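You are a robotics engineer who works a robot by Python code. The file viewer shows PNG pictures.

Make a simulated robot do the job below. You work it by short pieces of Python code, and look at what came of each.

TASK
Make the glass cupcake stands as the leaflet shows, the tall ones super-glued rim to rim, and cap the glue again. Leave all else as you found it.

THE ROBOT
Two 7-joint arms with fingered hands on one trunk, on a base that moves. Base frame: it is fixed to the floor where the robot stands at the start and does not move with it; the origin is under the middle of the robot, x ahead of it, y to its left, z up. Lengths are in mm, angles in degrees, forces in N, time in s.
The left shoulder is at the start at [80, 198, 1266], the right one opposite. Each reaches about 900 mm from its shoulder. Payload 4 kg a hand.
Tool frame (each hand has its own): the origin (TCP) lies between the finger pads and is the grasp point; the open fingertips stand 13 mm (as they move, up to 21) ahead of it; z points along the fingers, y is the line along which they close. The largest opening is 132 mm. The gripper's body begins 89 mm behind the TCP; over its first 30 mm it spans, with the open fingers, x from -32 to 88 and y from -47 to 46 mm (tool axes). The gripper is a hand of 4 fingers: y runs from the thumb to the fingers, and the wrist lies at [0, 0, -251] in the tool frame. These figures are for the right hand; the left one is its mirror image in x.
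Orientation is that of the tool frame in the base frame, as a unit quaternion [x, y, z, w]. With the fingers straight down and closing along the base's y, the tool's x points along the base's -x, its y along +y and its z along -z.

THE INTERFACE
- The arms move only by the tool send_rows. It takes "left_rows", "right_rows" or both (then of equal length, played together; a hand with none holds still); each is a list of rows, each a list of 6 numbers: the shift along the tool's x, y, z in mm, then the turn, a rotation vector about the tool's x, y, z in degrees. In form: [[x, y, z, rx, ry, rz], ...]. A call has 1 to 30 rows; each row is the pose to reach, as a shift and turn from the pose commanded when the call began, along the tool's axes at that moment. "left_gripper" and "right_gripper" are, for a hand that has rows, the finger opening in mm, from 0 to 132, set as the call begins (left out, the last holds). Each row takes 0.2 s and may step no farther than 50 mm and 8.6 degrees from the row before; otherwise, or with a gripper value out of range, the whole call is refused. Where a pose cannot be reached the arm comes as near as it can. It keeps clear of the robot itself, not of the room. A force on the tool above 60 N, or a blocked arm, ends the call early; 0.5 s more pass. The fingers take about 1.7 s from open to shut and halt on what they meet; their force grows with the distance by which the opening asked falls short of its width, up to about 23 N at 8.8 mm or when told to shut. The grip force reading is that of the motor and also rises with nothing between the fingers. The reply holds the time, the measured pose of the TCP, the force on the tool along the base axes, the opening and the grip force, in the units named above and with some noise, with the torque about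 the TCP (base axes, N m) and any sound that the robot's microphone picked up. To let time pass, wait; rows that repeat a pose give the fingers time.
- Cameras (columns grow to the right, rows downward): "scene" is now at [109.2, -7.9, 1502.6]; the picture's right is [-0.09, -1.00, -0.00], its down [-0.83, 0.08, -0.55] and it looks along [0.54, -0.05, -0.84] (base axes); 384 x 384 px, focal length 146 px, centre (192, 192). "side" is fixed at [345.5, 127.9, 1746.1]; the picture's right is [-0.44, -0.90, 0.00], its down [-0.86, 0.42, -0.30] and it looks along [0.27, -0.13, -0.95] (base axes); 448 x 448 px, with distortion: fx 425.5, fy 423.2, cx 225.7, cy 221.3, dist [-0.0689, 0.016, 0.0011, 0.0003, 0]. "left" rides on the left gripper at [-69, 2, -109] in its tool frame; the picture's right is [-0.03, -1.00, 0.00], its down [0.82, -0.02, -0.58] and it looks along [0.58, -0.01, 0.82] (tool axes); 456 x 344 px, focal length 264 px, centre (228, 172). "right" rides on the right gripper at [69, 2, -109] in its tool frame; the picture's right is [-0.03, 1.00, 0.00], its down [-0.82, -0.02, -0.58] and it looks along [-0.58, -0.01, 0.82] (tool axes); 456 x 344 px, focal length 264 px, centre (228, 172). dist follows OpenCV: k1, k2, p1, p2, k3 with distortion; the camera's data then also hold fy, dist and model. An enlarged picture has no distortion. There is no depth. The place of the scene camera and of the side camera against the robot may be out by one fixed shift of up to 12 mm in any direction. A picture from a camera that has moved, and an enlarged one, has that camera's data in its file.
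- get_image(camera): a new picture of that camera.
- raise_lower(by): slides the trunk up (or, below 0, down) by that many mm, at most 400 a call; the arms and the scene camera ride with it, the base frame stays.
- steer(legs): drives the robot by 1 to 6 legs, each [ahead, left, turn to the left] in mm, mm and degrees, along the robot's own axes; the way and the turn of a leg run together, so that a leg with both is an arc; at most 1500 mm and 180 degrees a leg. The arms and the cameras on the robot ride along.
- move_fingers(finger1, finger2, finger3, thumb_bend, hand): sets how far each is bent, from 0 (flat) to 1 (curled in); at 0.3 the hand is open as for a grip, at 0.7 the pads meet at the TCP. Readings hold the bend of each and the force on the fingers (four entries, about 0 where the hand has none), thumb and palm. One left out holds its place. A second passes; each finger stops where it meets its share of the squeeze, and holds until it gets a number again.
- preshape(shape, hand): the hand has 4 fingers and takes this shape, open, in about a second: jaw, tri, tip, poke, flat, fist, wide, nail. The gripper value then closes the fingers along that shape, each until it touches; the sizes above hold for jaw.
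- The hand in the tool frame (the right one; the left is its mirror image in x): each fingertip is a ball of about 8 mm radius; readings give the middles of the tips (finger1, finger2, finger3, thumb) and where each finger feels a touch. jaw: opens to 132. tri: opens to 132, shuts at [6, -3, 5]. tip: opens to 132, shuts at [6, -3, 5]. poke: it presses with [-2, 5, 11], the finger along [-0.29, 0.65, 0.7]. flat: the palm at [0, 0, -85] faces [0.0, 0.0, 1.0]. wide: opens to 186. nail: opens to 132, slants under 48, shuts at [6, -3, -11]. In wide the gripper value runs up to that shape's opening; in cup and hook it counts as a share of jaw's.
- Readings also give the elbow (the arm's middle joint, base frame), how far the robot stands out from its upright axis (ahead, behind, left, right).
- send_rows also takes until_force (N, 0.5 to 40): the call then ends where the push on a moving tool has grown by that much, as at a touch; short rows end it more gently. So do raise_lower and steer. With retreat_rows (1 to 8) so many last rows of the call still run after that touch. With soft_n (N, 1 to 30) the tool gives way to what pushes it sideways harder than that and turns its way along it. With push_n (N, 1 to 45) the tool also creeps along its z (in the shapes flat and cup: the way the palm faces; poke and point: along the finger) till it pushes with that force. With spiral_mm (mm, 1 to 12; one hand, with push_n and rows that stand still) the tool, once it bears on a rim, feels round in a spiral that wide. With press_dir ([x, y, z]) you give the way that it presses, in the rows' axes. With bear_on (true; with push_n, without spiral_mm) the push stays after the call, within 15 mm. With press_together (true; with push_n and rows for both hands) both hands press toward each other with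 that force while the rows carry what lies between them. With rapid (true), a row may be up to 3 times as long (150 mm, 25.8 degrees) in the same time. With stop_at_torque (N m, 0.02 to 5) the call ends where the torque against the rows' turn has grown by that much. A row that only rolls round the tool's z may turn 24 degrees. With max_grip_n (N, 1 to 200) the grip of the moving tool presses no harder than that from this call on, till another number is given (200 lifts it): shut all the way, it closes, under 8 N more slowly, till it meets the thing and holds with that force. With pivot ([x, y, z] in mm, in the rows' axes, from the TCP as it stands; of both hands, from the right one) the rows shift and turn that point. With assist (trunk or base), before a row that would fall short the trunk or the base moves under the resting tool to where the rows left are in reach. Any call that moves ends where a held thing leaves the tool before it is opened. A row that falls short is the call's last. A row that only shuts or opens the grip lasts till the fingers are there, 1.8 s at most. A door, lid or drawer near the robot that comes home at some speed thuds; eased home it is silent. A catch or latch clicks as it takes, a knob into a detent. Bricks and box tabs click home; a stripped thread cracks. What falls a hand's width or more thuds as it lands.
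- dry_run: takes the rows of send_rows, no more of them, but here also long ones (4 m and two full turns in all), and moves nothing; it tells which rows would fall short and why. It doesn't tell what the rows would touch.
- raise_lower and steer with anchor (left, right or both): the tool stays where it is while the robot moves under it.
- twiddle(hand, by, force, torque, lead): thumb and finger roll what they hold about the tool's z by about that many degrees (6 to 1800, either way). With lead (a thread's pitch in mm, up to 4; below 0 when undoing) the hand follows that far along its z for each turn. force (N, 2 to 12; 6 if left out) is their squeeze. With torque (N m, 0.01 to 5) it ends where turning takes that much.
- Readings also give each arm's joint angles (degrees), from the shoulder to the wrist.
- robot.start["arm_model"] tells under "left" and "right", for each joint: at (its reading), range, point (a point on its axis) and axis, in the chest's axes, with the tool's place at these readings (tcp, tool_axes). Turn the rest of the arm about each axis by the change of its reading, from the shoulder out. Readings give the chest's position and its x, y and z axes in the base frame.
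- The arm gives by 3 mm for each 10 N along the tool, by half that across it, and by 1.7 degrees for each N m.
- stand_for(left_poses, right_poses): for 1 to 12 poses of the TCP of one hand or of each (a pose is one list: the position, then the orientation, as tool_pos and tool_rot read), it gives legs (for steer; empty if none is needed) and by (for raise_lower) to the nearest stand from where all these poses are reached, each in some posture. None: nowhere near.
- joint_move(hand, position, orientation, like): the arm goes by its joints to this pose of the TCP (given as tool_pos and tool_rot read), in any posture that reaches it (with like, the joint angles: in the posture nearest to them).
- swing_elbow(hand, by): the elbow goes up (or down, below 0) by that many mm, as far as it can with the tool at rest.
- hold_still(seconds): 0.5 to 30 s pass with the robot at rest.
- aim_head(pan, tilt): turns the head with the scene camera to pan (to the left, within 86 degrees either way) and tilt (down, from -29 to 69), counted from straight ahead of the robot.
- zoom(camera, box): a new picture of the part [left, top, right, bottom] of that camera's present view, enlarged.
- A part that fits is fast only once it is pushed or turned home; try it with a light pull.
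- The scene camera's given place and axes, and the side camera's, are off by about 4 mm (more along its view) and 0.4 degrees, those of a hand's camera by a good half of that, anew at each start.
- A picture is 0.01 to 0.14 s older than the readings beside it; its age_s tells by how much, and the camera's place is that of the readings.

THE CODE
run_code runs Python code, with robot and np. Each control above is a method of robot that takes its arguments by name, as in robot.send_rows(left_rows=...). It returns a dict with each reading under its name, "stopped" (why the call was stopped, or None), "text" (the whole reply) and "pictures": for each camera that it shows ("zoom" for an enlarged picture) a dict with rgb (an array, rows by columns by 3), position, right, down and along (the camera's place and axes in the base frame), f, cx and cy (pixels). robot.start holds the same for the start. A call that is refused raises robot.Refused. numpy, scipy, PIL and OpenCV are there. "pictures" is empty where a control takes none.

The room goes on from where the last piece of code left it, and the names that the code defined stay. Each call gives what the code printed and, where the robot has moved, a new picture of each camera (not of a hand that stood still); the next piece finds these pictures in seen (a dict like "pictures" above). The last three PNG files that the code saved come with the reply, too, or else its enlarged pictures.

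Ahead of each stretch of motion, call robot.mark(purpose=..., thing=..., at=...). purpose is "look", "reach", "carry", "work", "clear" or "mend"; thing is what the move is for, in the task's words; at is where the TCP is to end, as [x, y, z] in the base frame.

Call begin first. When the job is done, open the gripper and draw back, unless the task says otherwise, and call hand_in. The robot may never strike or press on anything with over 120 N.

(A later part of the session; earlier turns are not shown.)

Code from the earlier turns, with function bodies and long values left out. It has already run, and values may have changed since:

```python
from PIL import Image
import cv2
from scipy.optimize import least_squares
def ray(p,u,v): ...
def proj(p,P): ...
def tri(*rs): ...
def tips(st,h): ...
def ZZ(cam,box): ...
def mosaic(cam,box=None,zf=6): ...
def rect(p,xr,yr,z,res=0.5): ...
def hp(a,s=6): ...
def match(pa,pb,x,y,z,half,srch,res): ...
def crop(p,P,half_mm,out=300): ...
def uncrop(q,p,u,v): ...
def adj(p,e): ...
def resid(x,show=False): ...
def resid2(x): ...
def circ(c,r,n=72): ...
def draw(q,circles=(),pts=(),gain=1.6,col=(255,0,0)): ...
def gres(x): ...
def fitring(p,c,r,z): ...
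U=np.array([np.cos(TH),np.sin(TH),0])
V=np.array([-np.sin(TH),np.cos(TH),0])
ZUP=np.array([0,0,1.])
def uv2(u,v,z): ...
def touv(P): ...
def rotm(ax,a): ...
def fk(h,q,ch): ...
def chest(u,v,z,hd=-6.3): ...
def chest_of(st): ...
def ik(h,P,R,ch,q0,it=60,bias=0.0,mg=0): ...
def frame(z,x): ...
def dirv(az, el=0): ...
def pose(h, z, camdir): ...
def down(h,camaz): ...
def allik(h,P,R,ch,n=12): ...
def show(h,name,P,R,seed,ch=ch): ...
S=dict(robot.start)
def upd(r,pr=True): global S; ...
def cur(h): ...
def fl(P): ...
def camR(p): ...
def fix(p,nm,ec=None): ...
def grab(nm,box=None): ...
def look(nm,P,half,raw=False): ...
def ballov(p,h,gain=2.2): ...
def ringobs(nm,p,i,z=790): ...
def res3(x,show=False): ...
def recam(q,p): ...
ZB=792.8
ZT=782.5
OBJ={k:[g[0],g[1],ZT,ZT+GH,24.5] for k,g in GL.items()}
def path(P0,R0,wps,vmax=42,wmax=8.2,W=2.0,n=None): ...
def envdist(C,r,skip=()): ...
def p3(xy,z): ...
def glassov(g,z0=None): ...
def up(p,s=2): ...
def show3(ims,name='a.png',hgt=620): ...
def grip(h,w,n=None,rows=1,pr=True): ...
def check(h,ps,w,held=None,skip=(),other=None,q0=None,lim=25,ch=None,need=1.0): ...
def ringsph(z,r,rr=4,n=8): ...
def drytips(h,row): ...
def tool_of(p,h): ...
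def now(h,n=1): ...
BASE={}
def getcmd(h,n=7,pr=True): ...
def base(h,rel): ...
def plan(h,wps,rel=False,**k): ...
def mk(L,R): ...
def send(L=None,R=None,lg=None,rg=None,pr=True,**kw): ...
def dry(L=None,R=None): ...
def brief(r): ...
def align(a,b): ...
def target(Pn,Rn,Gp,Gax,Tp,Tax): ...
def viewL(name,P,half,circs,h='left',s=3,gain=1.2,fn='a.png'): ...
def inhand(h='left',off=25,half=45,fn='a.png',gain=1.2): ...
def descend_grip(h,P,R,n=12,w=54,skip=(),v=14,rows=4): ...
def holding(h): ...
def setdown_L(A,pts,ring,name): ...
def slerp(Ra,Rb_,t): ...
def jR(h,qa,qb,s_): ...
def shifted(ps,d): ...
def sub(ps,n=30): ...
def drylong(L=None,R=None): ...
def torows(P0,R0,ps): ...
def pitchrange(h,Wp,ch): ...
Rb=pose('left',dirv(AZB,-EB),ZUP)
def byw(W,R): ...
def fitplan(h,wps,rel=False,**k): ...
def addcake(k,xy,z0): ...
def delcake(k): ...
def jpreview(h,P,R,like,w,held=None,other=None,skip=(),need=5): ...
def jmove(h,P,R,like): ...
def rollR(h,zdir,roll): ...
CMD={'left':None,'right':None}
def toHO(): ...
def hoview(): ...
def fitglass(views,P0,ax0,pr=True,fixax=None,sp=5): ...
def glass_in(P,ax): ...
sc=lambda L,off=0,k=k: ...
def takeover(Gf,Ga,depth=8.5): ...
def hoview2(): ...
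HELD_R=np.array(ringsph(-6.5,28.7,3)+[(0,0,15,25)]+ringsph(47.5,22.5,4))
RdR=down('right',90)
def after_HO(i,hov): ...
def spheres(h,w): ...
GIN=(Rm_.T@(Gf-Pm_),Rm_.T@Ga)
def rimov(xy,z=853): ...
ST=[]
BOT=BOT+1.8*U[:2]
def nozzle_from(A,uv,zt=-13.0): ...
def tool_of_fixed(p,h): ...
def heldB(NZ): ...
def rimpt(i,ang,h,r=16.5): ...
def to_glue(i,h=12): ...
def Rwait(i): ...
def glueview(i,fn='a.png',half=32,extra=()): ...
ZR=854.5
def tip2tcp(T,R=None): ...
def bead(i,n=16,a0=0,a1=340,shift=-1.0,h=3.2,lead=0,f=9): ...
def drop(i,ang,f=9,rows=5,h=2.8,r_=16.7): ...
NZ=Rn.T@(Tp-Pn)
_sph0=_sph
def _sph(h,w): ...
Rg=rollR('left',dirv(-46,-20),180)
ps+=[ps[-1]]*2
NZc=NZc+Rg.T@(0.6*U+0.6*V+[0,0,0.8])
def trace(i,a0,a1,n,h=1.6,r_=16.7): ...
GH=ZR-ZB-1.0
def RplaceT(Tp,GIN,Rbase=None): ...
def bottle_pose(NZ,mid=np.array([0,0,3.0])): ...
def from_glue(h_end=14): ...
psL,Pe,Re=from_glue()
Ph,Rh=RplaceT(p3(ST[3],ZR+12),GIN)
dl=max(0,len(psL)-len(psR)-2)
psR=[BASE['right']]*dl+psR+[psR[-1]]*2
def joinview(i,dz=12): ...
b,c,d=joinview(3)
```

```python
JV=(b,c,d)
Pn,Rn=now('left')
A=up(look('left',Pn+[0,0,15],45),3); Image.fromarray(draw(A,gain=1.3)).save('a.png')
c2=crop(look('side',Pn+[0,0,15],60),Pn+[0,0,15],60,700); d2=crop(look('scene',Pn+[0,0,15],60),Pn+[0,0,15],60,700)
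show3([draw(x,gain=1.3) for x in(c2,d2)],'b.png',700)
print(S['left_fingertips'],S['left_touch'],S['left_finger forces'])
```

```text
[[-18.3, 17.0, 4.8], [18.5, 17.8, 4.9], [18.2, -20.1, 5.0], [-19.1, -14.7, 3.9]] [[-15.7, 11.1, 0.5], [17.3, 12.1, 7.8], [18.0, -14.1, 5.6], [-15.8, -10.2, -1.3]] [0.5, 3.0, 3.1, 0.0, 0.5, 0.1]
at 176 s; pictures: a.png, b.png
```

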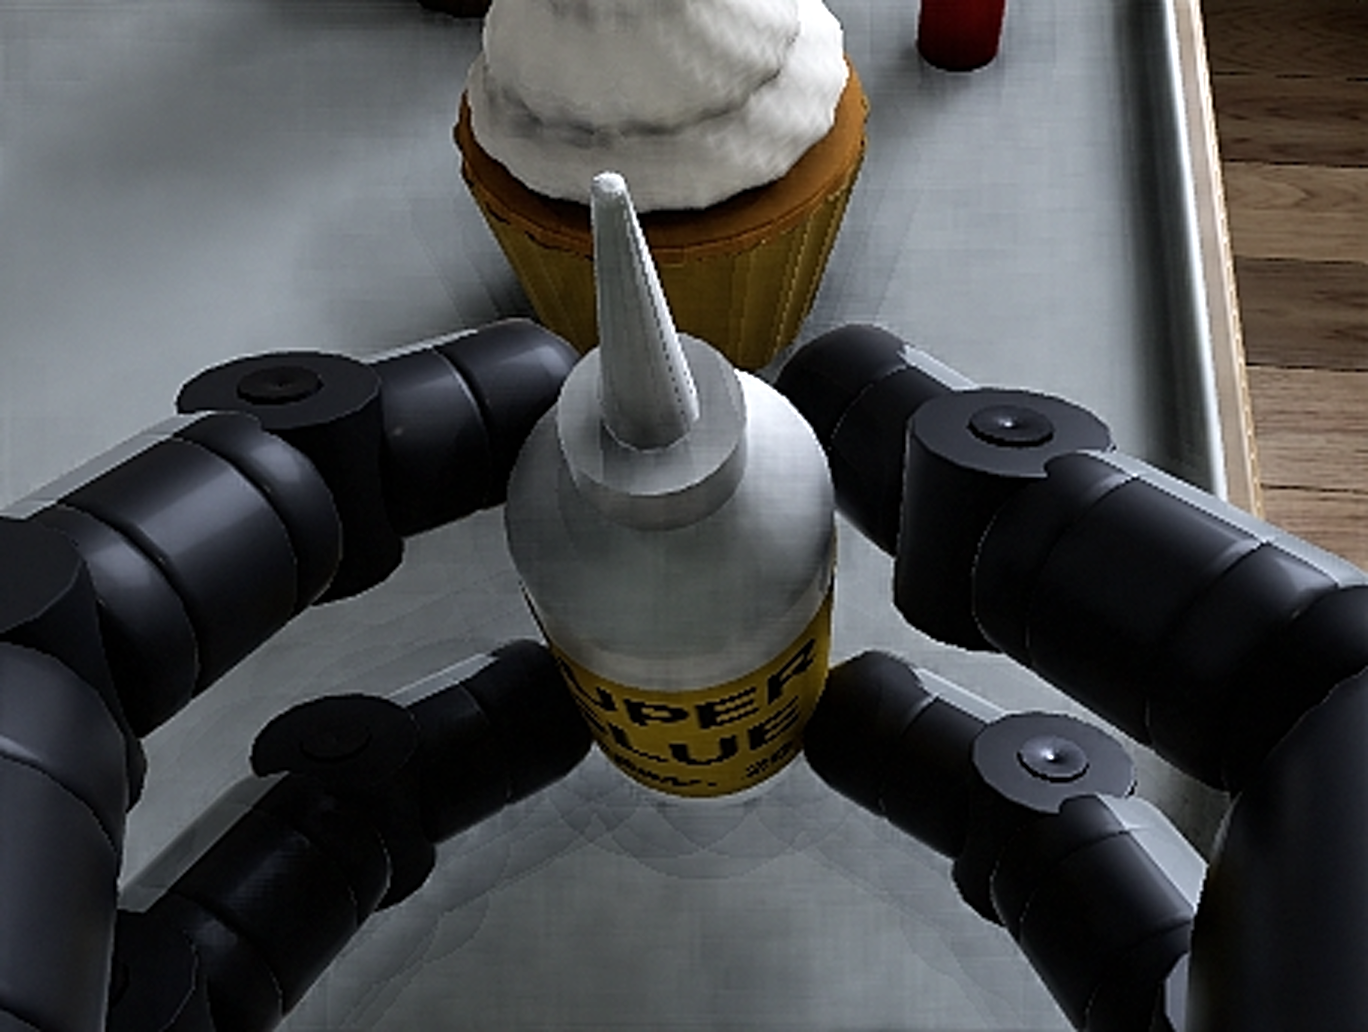

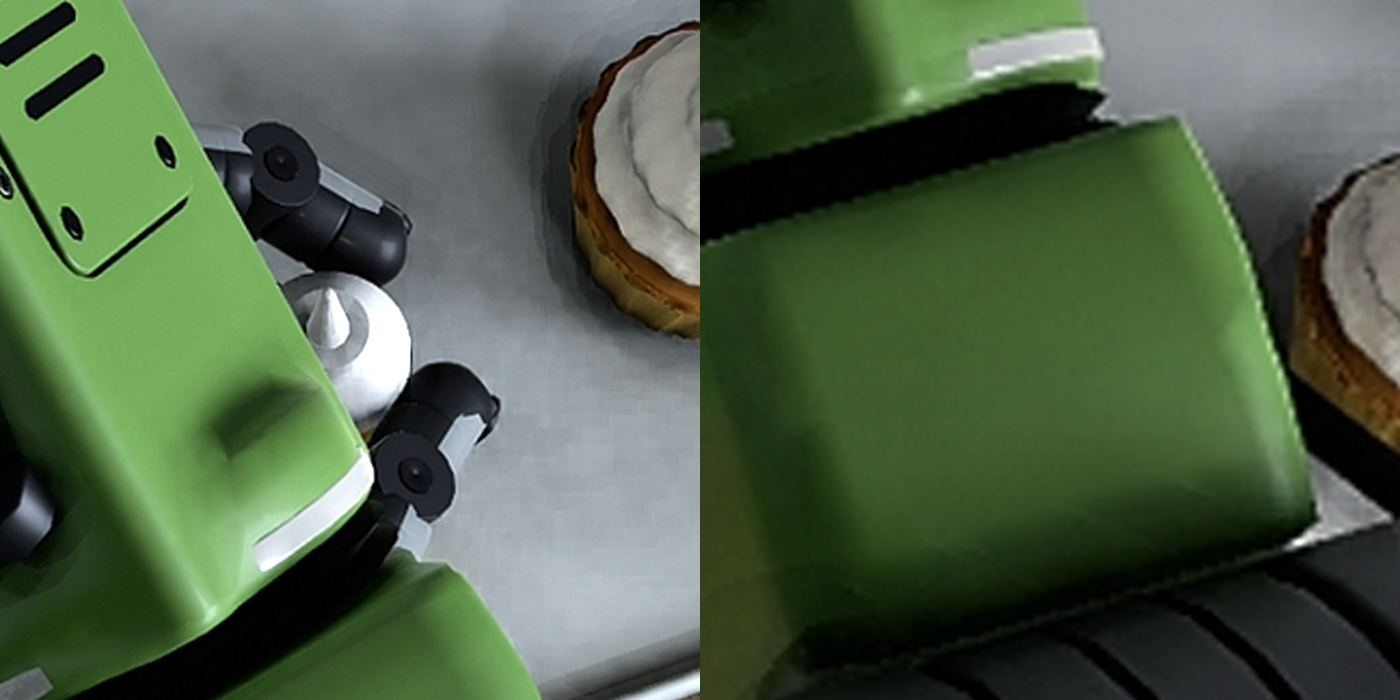

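```python
Tp,e=tri(ray(A,609,183),ray(c2,328,290)); Nk,e2=tri(ray(A,652,412),ray(c2,330,328)); print(Tp,e,Nk,e2,np.linalg.norm(Tp-Nk))
BPROF=dict(tip=(0,1.2),neck=(22.3,6.9),shoulder=(36.5,14.2),labeltop=(43.5,14.2),labelbot=(82.5,14.2),bottom=(89.3,13))
def bottle_circles(Tp,ax):
    e1=np.cross(ax,[0.6,0.5,0.62]); e1/=np.linalg.norm(e1); e2=np.cross(ax,e1); t=np.linspace(0,2*np.pi,90,endpoint=False)[:,None]
    return {k_:Tp-ax*z+r_*(e1*np.cos(t)+e2*np.sin(t)) for k_,(z,r_) in BPROF.items()}
def fitbottle(views,Tp0,ax0):
    e1=np.cross(ax0,[0.6,0.5,0.62]); e1/=np.linalg.norm(e1); e2=np.cross(ax0,e1)
    def pz(x):
        ax=ax0+e1*x[3]+e2*x[4]; return Tp0+x[:3],ax/np.linalg.norm(ax)
    def f(x):
        T_,ax=pz(x); C=bottle_circles(T_,ax); out=[]
        for p,dd in views:
            sc_=p['f']/np.dot(T_-p['position'],p['along'])
            for part,uvs in dd.items():
                if part=='tipc': out+=list((proj(p,T_)[0]-uvs)/sc_/0.3); continue
                if part=='neckc': out+=list((proj(p,T_-22.3*ax)[0]-uvs)/sc_/0.3); continue
                if part=='body': xy=proj(p,np.vstack([C['shoulder'],C['labelbot']]))
                else: xy=proj(p,C[part])
                hull=cv2.convexHull(xy.astype(np.float32))
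                out+=[-cv2.pointPolygonTest(hull,(float(u),float(v)),True)/sc_/0.4 for u,v in uvs]
        return np.r_[out,x[:3]/10,x[3:]/0.3]
    s=least_squares(f,np.full(5,1e-3),loss='soft_l1',x_scale=[1,1,1,.02,.02],jac=lambda x:np.stack([(f(x+h_*np.eye(5)[j])-f(x-h_*np.eye(5)[j]))/(2*h_) for j,h_ in enumerate([.05,.05,.05,.001,.001])],1))
    T_,ax=pz(s.x); print('tip',T_,'axis uv',np.round(touv(ax),3).tolist(),'res',np.round(s.fun[:-5]*0.35,1)); return T_,ax
ax0=(Tp-Nk)/np.linalg.norm(Tp-Nk)
Tp,axB=fitbottle([(A,dict(tipc=(609,183),neckc=(652,412),neck=[(558,410),(746,415),(650,494)],body=[(504,515),(835,515),(545,635),(828,660),(600,750)],labeltop=[(675,695)],labelbot=[(705,797)])),(c2,dict(tipc=(328,290),neckc=(330,328),shoulder=[(412,352),(335,272),(365,430)]))],Tp,ax0)
print('in tool',Rn.T@(Tp-Pn),np.round(Rn.T@axB,3).tolist(),'bottom',Tp-89.3*axB)
show3([draw(x,list(bottle_circles(Tp,axB).values()),gain=1.3,col=(0,0,255)) for x in(A,c2)],'a.png',700)
Pt,Rt=target(Pn,Rn,Tp-89.3*axB,axB,p3(BOT,ZT+1),ZUP); print(touv(Rt[:,2]),Pt,Pt+np.array(S['left_fingertips'])@Rt.T)
```

```text
[ 526.5 -125.3  887.8] [0.0, 0.0] [ 525.7 -129.2  864.7] [0.3, 0.3] 23.416629654820238
tip [ 526.5 -125.3  887.6] axis uv [0.021, 0.167, 0.986] res [ 0.   0.2  0.3 -0.3 -0.  -0.4 -0.1 -0.2 -1.  -0.1 -0.9  0.1 -0.3 -0.9  0.   0.1 -0.1 -0.4 -0.5 -0.7  1.1]
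in tool [-49.6   3.2 -35.8] [-0.821, 0.069, -0.566] bottom [ 523.  -140.   799.6]
[ 0.1 -0.8 -0.6] [ 525.3 -140.4  811.6] [[ 540.9 -155.3  825.1]
 [ 544.6 -134.7  794.8]
 [ 506.8 -133.4  792.4]
 [ 509.2 -153.8  824. ]]
at 176 s; pictures: a.png
```

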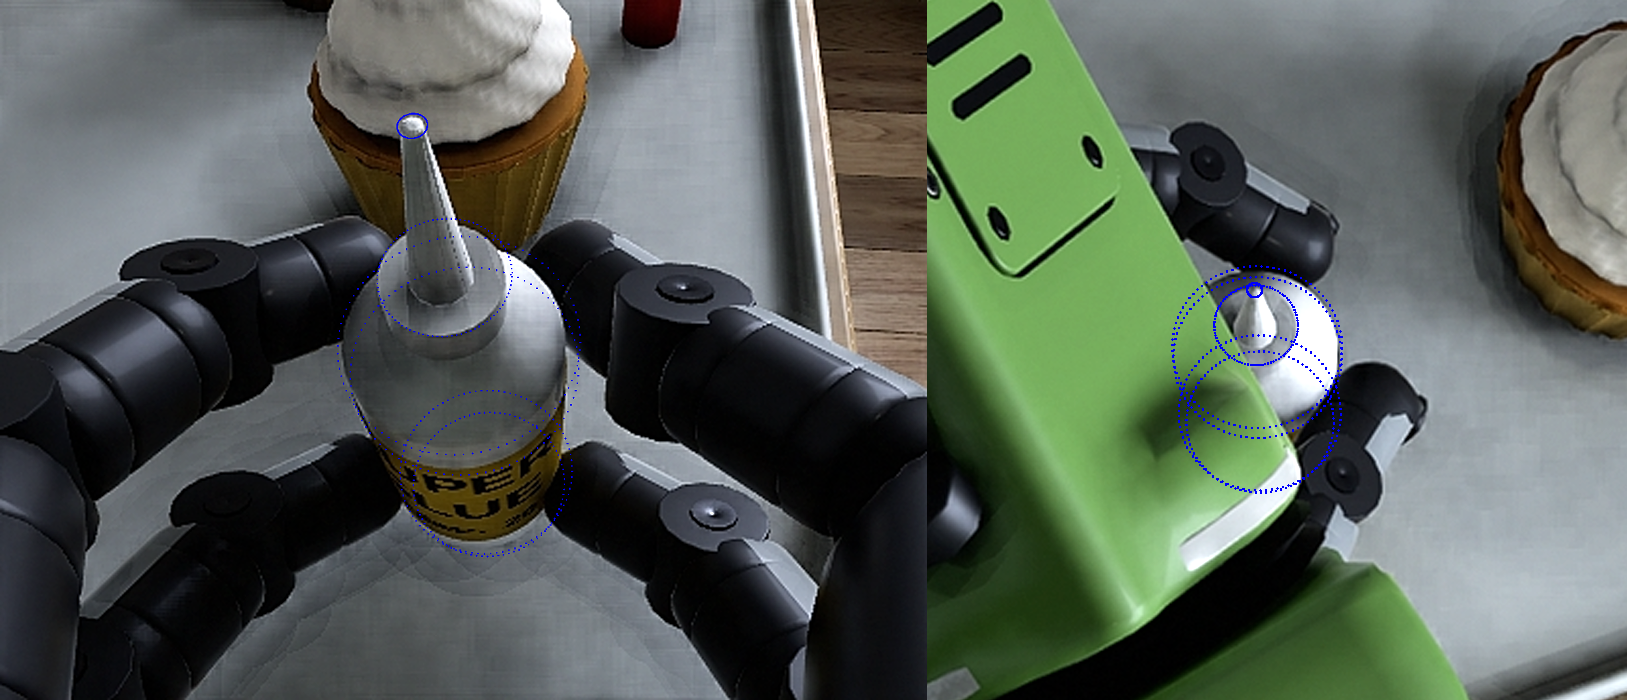

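```python
Qz=rotm(ZUP,np.radians(10)); Bp=p3(BOT,ZT+1)
Pt=Bp+Qz@(Pt-Bp); Rt=Qz@Rt
off=Pn-base('left',False)[0]; print(off)
ps=plan('left',[(Pt+[0,0,7],Rt,5),(Pt-[0,0,4],Rt,2.5)],W=1,wmax=4)
check('left',ps[:-3],22,skip=('bottle','nozzle'),other=('right',-32,[cur('right')]),need=0)
robot.mark(purpose='carry',thing='glue bottle back to its place',at=fl(Pt))
r=send(L=ps,until_force=2.5); print(S['left_finger forces'],tips(S,'left'))
Pn,Rn=now('left')
A=up(look('left',Pn+[0,0,15],45),2); c2=crop(look('side',Pn+[0,0,15],60),Pn+[0,0,15],60,700)
show3([draw(x,list(bottle_circles(p3(BOT,ZT+90.3),ZUP).values()),gain=1.3,col=(0,0,255)) for x in(A,c2)],'a.png',700)
```

```text
[ 0.6 -0.4  0.7]
 check left 6 rows; ik (0.0, 0.0, 5) q [-44.3 -11.8  48.4  36.7  59.5 -36.4  31.4] {'table': (3.8, 5, 10), 'lips': (15.2, 5, 16)}
t 177.9 stopped stopped in row 9 (left hand): the force on the tool changed by as much as was asked; the commanded pose now lies on the row's line, as far along as the tool got | chest z 1356.6
  l [ 526.3 -139.8  813.1] z [0.234, -0.789, -0.568] F [-0.2, 0.0, 0.2] w 20.4 gf 2.9 q [-44, -13, 52, 33, 61, -36, 30]
  r [648.5  -9.8 919.5] z [0.004, -0.025, -1.0] F [-0.6, 0.9, -2.0] w 32.8 gf 12.2 q [-11, -6, 59, 54, 50, -136, 62]
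   left_touch [None, [17.6, 11.9, 6.5], [18.2, -14.2, 5.8], None]
   right_touch [[14.6, 20.3, 9.4], [-16.8, 20.5, -2.0], [-15.3, -20.2, 4.2], [16.0, -24.6, -6.6]]
   stopped in row 9 (left hand) the force on the tool changed by as much as was asked; the commanded pose now lies on the row's line, as far along as the tool got
[0.2, 1.9, 2.0, 0.1, 0.2, 0.0] [[ 541.8 -151.6  826.7]
 [ 544.2 -130.8  796.3]
 [ 506.7 -136.1  794. ]
 [ 512.8 -156.7  825.3]]
at 178 s; pictures: scene, left, side, a.png
```

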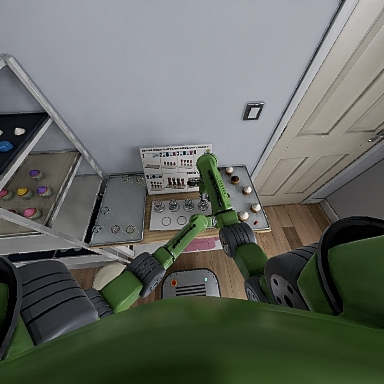

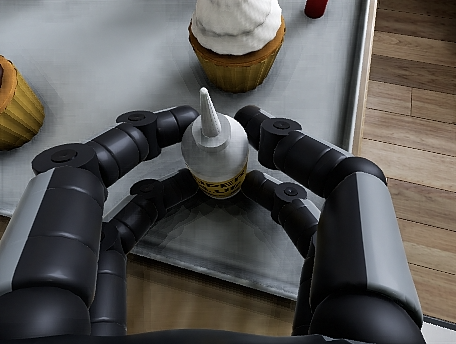

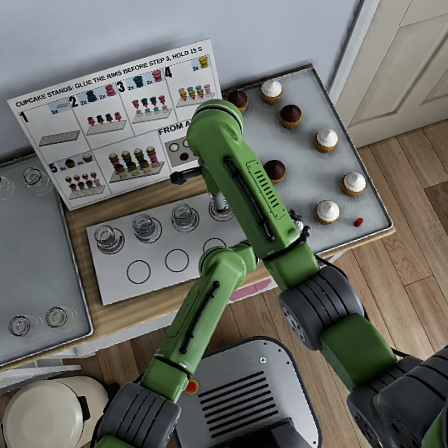

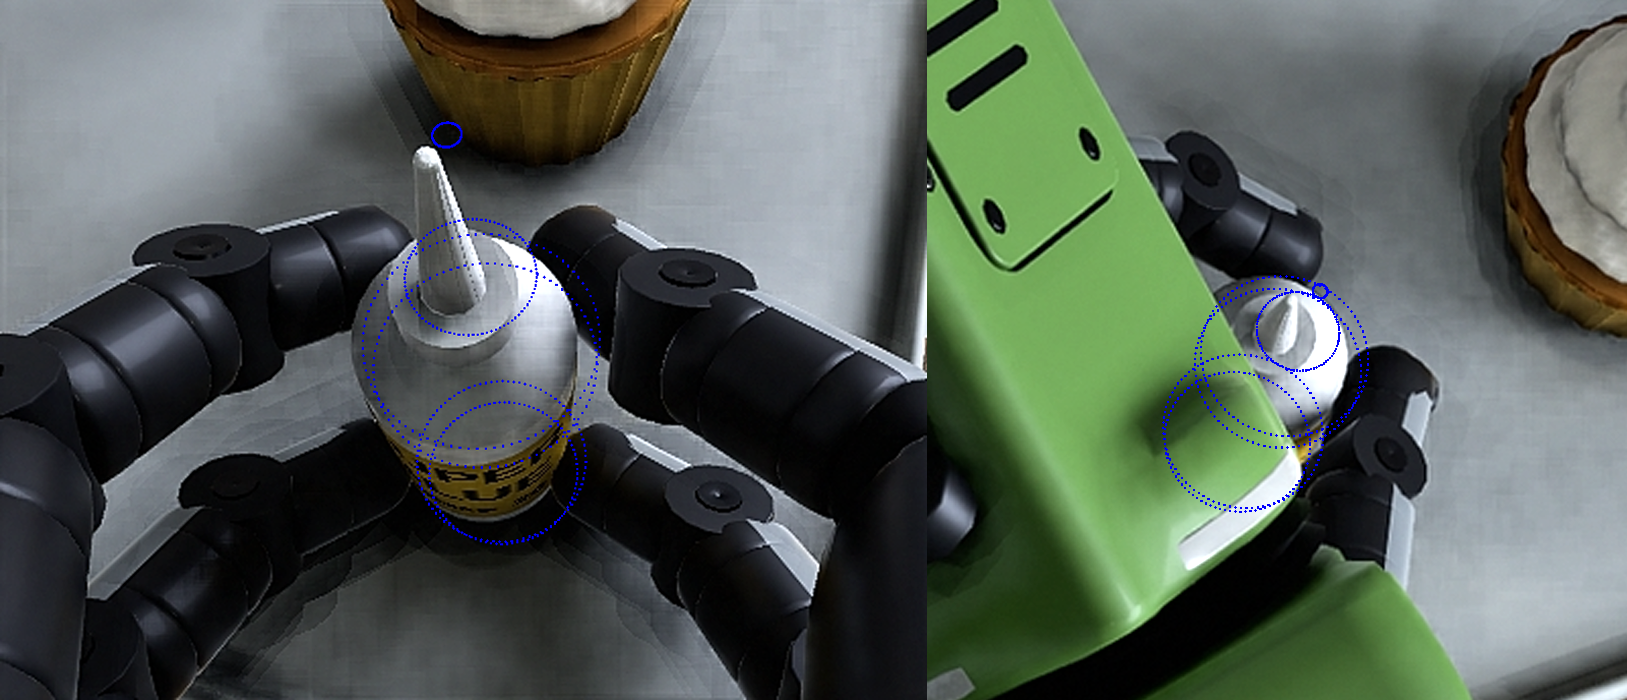

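```python
robot.mark(purpose='clear',thing='glue bottle',at=fl(cur('left')[0]))
r=grip('left',52,12,pr=False)
def join(dxy,push=6):
    P0,R0=base('right',False); Pt=P0+[dxy[0],dxy[1],-12]
    robot.mark(purpose='work',thing='upper glass, pressed on the glued rim',at=fl(Pt))
    ps=plan('right',[(Pt+[0,0,6],R0,4),(Pt-[0,0,5],R0,2)],W=1)
    r=send(R=ps,until_force=3.5)
    assert r['stopped']
    r=upd(robot.send_rows(right_rows=[[0]*6]*5,push_n=push,bear_on=True)); CMD['right']=None
    print(S['right_wrist_torque'],S['right_fingertips'])
    return r
r=join((1.2,-0.7))
b,c,d=joinview(3)
```

```text
tips [[-17.9, 33.5, 5.7], [17.2, 34.8, 5.1], [17.9, -34.5, 4.4], [-19.3, -32.5, 5.7]] ff [0.1, 0.0, 0.0, 0.0, 0.0, 0.0]
t 181.3 stopped None | chest z 1356.6
  l [ 525.9 -139.8  813.6] z [0.235, -0.788, -0.569] F [-0.2, -1.3, -0.6] w 51.5 gf 0.0 q [-44, -13, 52, 33, 61, -36, 30]
  r [649.6 -12.8 902.5] z [0.004, -0.025, -1.0] F [-0.1, 1.4, -0.5] w 33.1 gf 11.6 q [-10, -5, 56, 54, 47, -133, 59]
   right_touch [[15.2, 20.1, 9.7], [-17.2, 19.9, -1.5], [-14.8, -20.4, 5.3], [15.5, -24.9, -7.1]]
Traceback (most recent call last):
  File "code95", line 13, in <module>
    r=join((1.2,-0.7))
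  File "code95", line 9, in join
    assert r['stopped']
           ~^^^^^^^^^^^
AssertionError
at 181 s; pictures: scene, right, left, side
```

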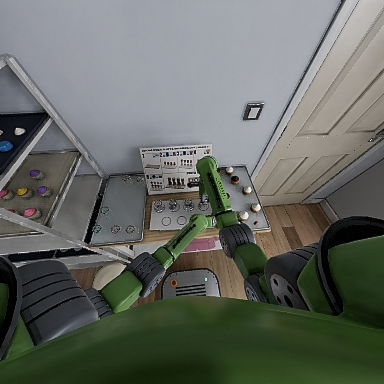

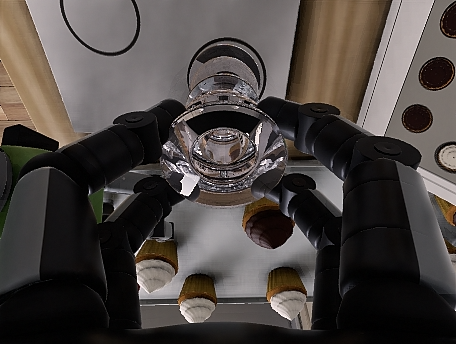

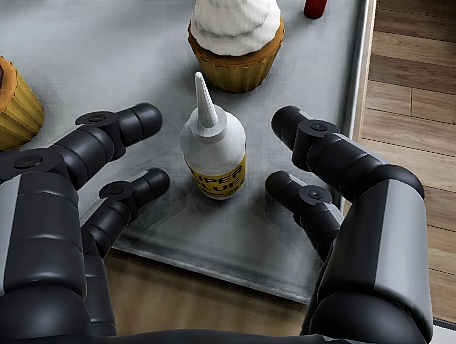

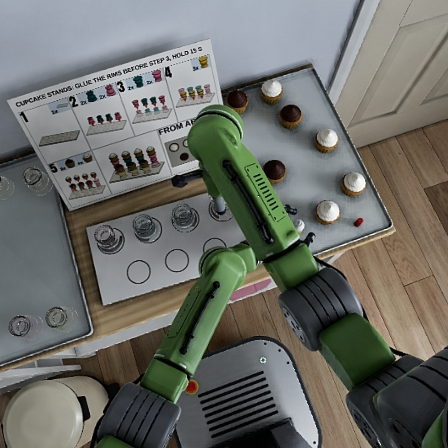

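```python
b,c,d=joinview(3)
```

```text
now [649.  -11.8 902. ] read [649.6 -12.8 902.5] cmd None
at 181 s; pictures: a.png, b.png
```

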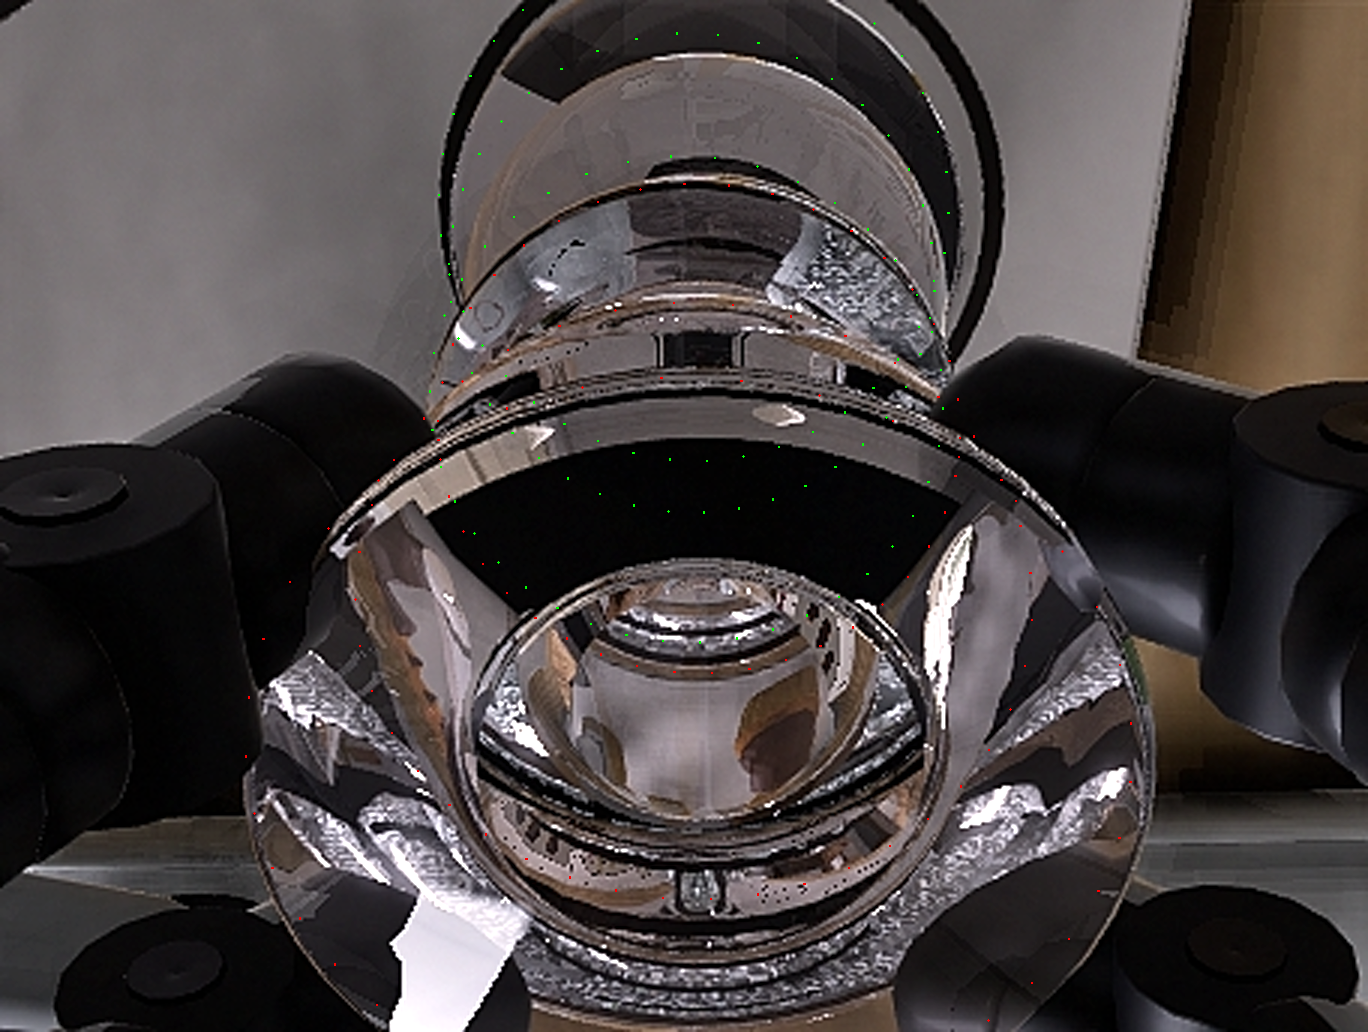

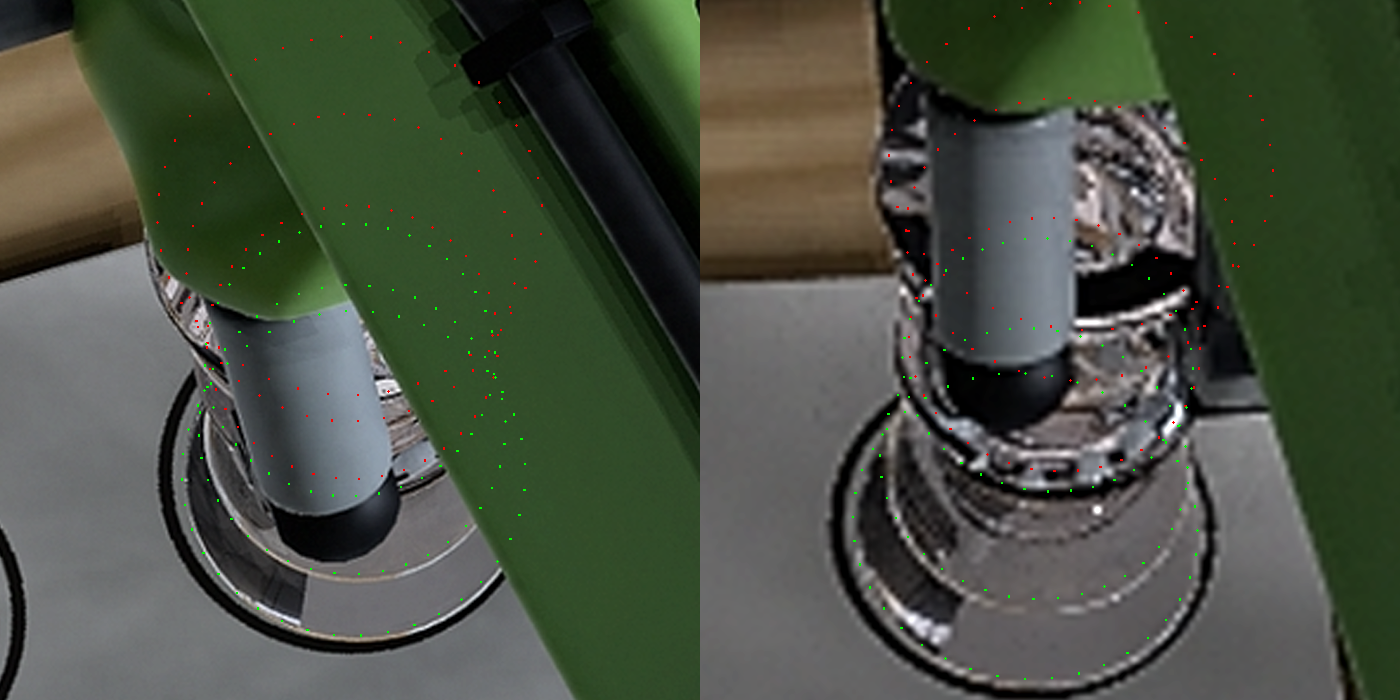

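```python
r=upd(robot.send_rows(right_rows=[[0]*6]*5,push_n=6,bear_on=True)); CMD['right']=None
print(S['right_wrist_torque'],S['right_fingertips'])
r=upd(robot.hold_still(seconds=17)); print(S['right_wrist_torque'])
b,c,d=joinview(3)
```

```text
t 182.8 stopped None | chest z 1355.6
  l [ 525.9 -139.6  814.1] z [0.235, -0.788, -0.569] F [0.2, 0.0, 0.1] w 51.5 gf 0.0 q [-44, -13, 52, 33, 61, -36, 30]
  r [649.8 -12.8 902.3] z [0.004, -0.025, -1.0] F [-1.5, 0.9, 2.8] w 32.9 gf 11.9 q [-10, -5, 56, 54, 47, -132, 59]
   left_mean force [0.2, 0.03, -0.03]
   right_mean force [-1.18, 1.07, 3.65]
   right_still pressing with 6
   right_touch [[15.0, 19.6, 10.4], [-17.1, 19.9, -2.1], [-15.0, -19.6, 5.4], [15.9, -24.9, -7.8]]
[0.01, 0.03, 0.0] [[18.1, 20.6, 3.5], [-17.5, 17.2, 4.6], [-17.4, -19.5, 3.9], [19.1, -25.1, 3.9]]
t 199.8 stopped None | chest z 1355.6
  l [ 525.9 -139.6  814.2] z [0.237, -0.789, -0.567] F [0.4, 0.0, -0.6] w 51.5 gf 0.1 q [-44, -13, 52, 33, 61, -36, 30]
  r [650.6 -11.3 901.9] z [0.009, -0.026, -1.0] F [-0.7, 0.7, 4.5] w 33.2 gf 11.7 q [-10, -5, 56, 54, 47, -132, 59]
   left_mean force [-0.01, -0.01, 0.02]
   right_mean force [-1.25, 0.87, 4.36]
   right_still pressing with 6
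   right_touch [[14.2, 18.8, 10.1], [-17.0, 20.6, -2.1], [-15.4, -19.8, 6.1], [16.5, -25.0, -6.2]]
[0.03, -0.01, 0.02]
now [649.1 -12.6 901.2] read [650.6 -11.3 901.9] cmd None
at 200 s; pictures: scene, side, a.png, b.png
```

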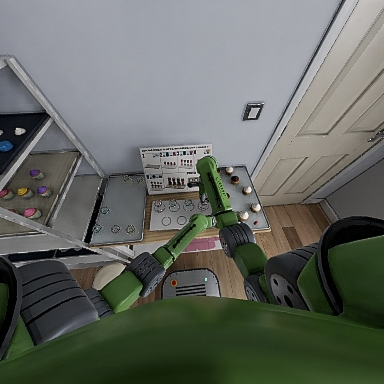

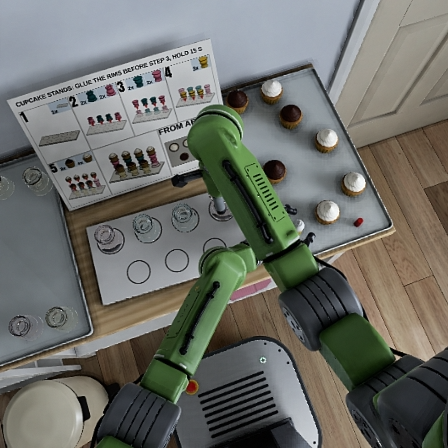

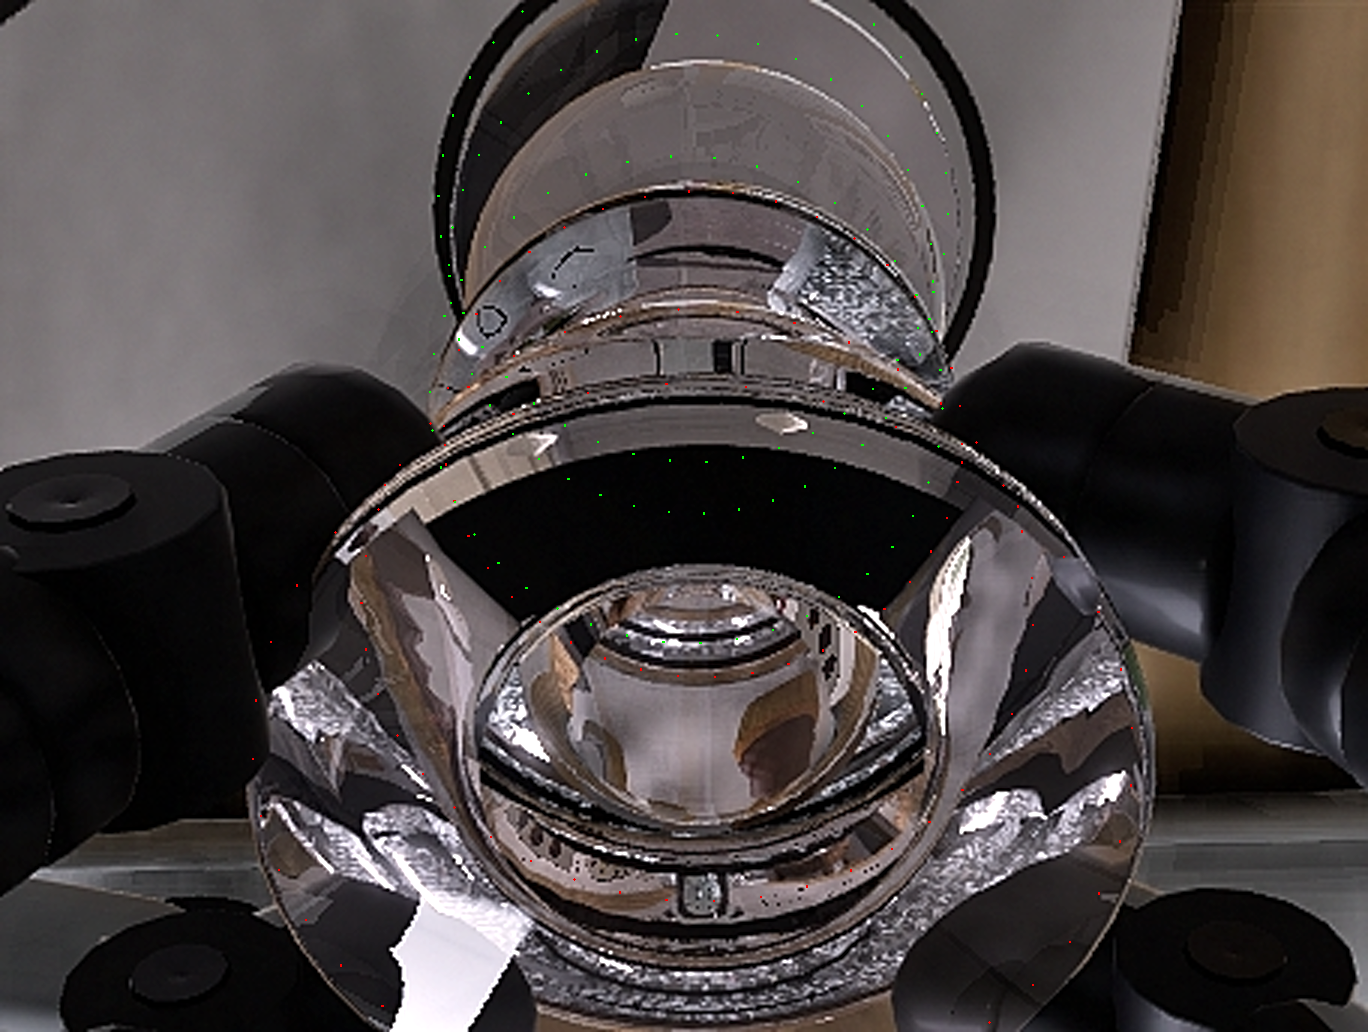

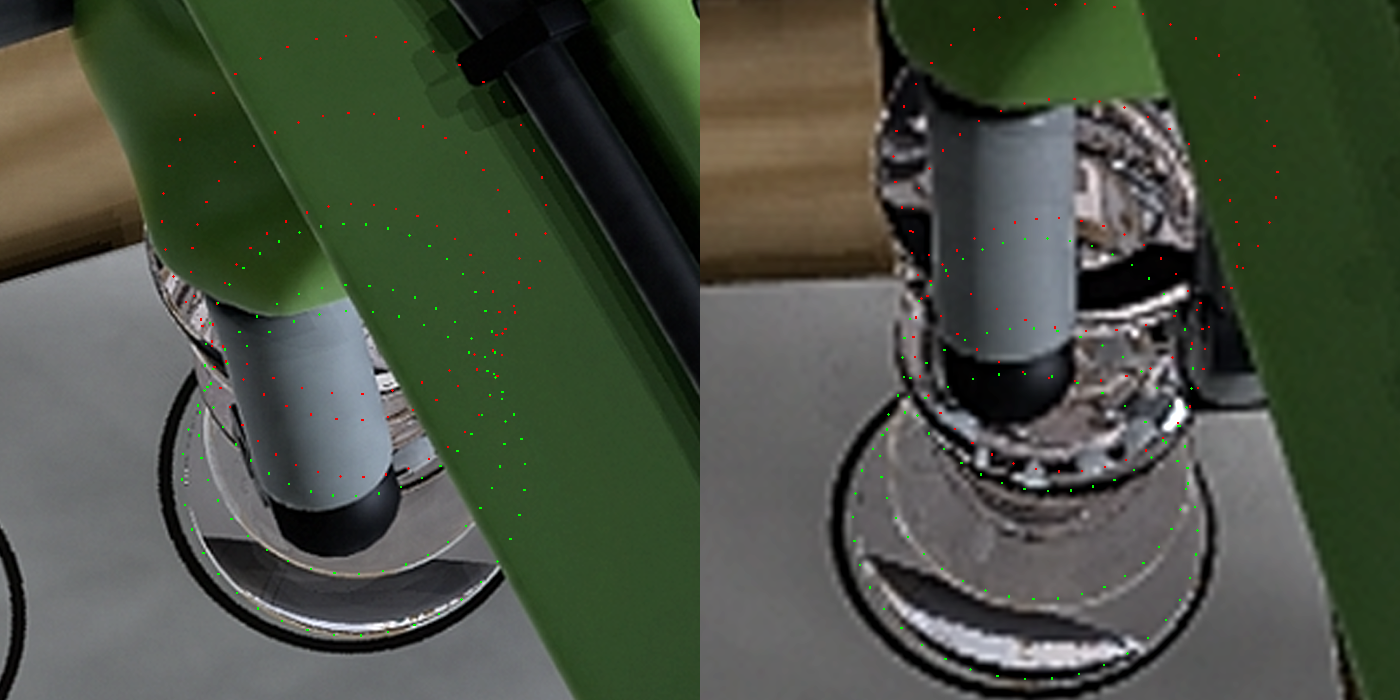

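```python
import inspect
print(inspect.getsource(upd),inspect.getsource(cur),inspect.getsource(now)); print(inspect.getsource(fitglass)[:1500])
robot.mark(purpose='work',thing='glued pink stand, light pull to check the joint',at=[650.6,-11.3,906])
r=upd(robot.send_rows(right_rows=[[0,0,-1.5,0,0,0],[0,0,-3.2,0,0,0],[0,0,-4.5,0,0,0]]+[[0,0,-4.5,0,0,0]]*3)); CMD['right']=None
print(S['right_mean force'],S['right_tool_pos'])
C=p3(ST[3],ZR)
b=up(look('right',C+[0,0,-20],60),2); c=crop(look('side',C,70),C,70,600); d=crop(look('scene',C,70),C,70,600)
show3([draw(x,gain=1.3) for x in (b,c,d)],'a.png',600)
```

```text
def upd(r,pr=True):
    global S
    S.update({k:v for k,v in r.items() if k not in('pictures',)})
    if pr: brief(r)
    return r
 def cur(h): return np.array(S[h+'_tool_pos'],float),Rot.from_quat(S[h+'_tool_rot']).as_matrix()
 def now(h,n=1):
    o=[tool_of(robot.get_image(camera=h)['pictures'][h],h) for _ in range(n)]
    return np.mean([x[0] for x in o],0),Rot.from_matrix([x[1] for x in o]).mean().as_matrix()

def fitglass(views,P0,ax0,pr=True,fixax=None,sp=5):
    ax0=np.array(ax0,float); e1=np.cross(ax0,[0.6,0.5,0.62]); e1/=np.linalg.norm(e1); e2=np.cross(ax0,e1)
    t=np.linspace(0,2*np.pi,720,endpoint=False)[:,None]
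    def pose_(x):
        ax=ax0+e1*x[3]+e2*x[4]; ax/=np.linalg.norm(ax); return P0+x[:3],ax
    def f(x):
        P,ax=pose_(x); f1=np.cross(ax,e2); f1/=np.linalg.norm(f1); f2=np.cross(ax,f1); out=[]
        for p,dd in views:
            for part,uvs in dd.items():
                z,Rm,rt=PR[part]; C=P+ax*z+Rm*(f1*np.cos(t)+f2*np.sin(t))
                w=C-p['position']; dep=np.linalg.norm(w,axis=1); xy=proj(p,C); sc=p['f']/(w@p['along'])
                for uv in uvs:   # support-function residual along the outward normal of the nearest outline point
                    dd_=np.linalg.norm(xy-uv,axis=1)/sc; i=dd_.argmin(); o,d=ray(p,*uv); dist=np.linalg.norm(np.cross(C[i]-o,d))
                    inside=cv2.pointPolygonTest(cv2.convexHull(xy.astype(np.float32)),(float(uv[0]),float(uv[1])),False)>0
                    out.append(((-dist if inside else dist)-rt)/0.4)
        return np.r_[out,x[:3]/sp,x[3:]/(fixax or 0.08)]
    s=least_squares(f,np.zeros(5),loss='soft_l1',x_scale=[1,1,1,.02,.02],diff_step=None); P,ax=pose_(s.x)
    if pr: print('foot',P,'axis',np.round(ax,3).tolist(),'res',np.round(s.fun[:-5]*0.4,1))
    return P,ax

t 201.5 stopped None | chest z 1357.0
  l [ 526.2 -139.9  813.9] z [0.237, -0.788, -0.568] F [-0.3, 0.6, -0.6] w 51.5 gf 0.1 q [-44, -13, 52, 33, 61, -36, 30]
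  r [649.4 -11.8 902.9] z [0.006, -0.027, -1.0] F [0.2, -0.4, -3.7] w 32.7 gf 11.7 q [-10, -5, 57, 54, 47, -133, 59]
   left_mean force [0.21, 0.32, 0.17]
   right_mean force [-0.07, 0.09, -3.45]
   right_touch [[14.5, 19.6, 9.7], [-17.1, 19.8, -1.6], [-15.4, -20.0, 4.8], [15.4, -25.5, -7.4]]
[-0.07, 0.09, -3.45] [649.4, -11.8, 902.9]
at 202 s; pictures: scene, side, a.png
```

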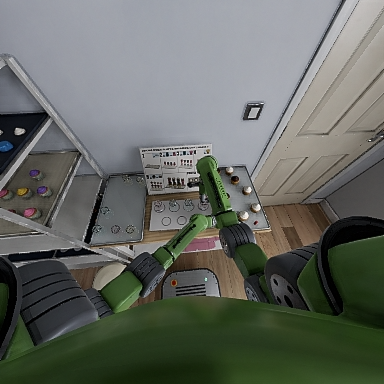

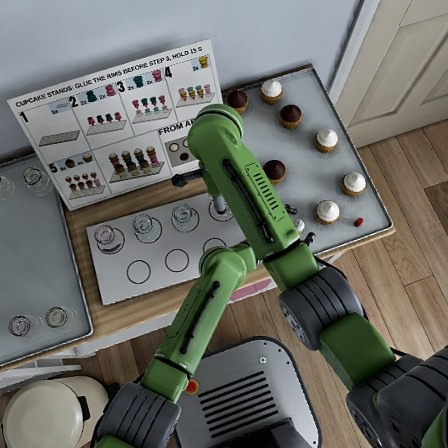

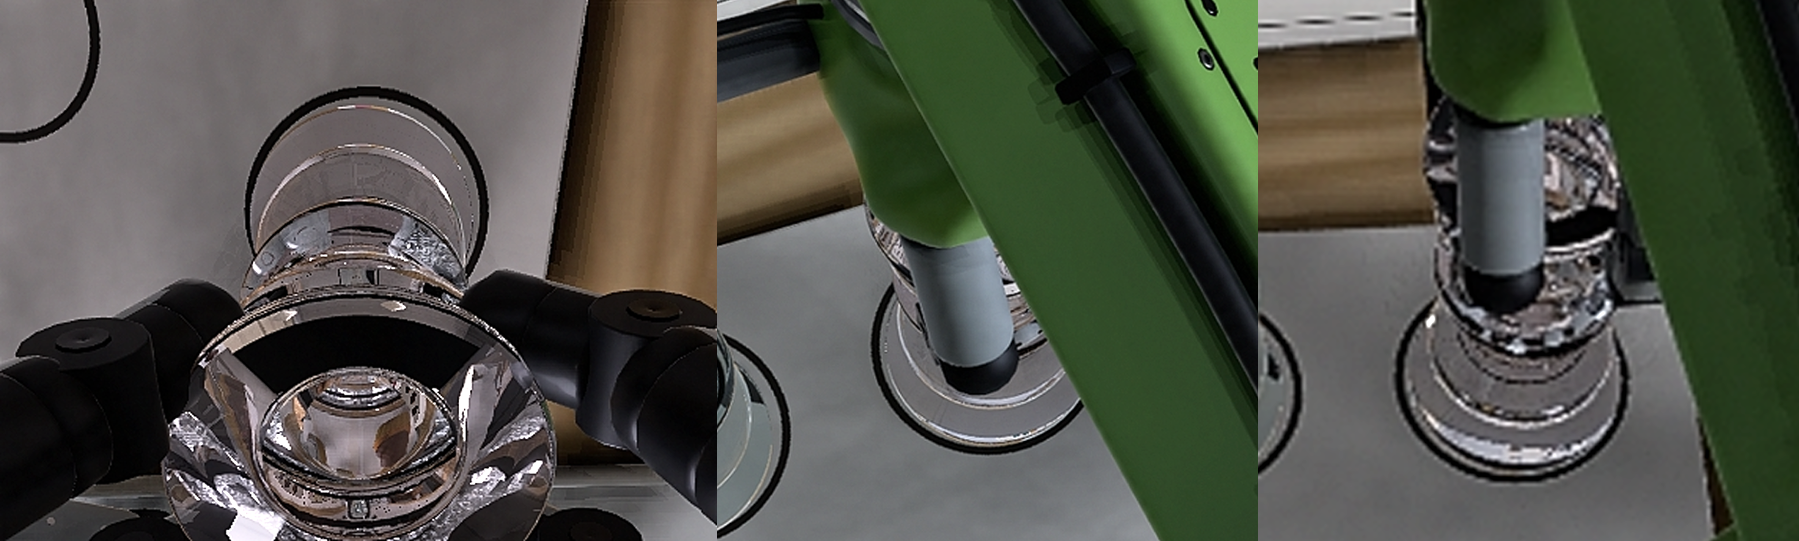

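```python
robot.mark(purpose='carry',thing='glued pink stand back on its ring',at=[649.4,-11.8,901.5])
r=upd(robot.send_rows(right_rows=[[0,0,1.2,0,0,0],[0,0,2.4,0,0,0],[0,0,3.6,0,0,0]],until_force=3.5)); CMD['right']=None
robot.mark(purpose='clear',thing='pink stand',at=[649.4,-11.8,902])
grip('right',66)
OBJ['T3']=[*ST[3],ZR,ZR+61,25]; OBJ['T3f']=[*ST[3],ZR+54,ZR+61,29.5]
C=p3(ST[3],ZR)
b=up(look('right',C+[0,0,20],60),2); c=crop(look('side',C,70),C,70,600); d=crop(look('scene',C,70),C,70,600)
show3([draw(x,gain=1.3) for x in (b,c,d)],'a.png',600)
```

```text
t 203.0 stopped stopped in row 3 (right hand): the force on the tool changed by as much as was asked; the commanded pose now lies on the row's line, as far along as the tool got | chest z 1357.0
  l [ 526.2 -139.7  813.9] z [0.237, -0.788, -0.568] F [0.3, 0.2, 0.5] w 51.5 gf 0.0 q [-44, -13, 52, 33, 61, -36, 30]
  r [647.5 -12.4 902.5] z [0.006, -0.027, -1.0] F [-0.2, 0.1, -0.7] w 32.7 gf 12.0 q [-11, -5, 56, 54, 47, -132, 59]
   right_touch [[15.2, 19.6, 10.0], [-16.7, 19.3, -2.5], [-14.9, -20.3, 5.5], [15.6, -24.7, -6.6]]
   stopped in row 3 (right hand) the force on the tool changed by as much as was asked; the commanded pose now lies on the row's line, as far along as the tool got
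t 204.4 stopped None | chest z 1357.0
  l [ 526.1 -139.8  813.9] z [0.237, -0.788, -0.568] F [0.3, -0.3, -0.7] w 51.5 gf 0.0 q [-44, -13, 52, 33, 61, -36, 30]
  r [647.5 -12.5 902.7] z [0.006, -0.027, -1.0] F [0.2, -0.1, 1.0] w 67.1 gf 0.0 q [-10, -5, 56, 54, 47, -132, 59]
   left_mean force [-0.19, 0.18, -0.2]
   right_mean force [-0.01, 0.34, -0.34]
   tips [[18.8, 41.1, 4.9], [-18.6, 41.0, 6.6], [-17.7, -42.0, 4.6], [19.0, -42.0, 4.1]] ff [0.0, 0.1, 0.0, 0.0, 0.0, 0.0]
at 204 s; pictures: scene, right, side, a.png
```

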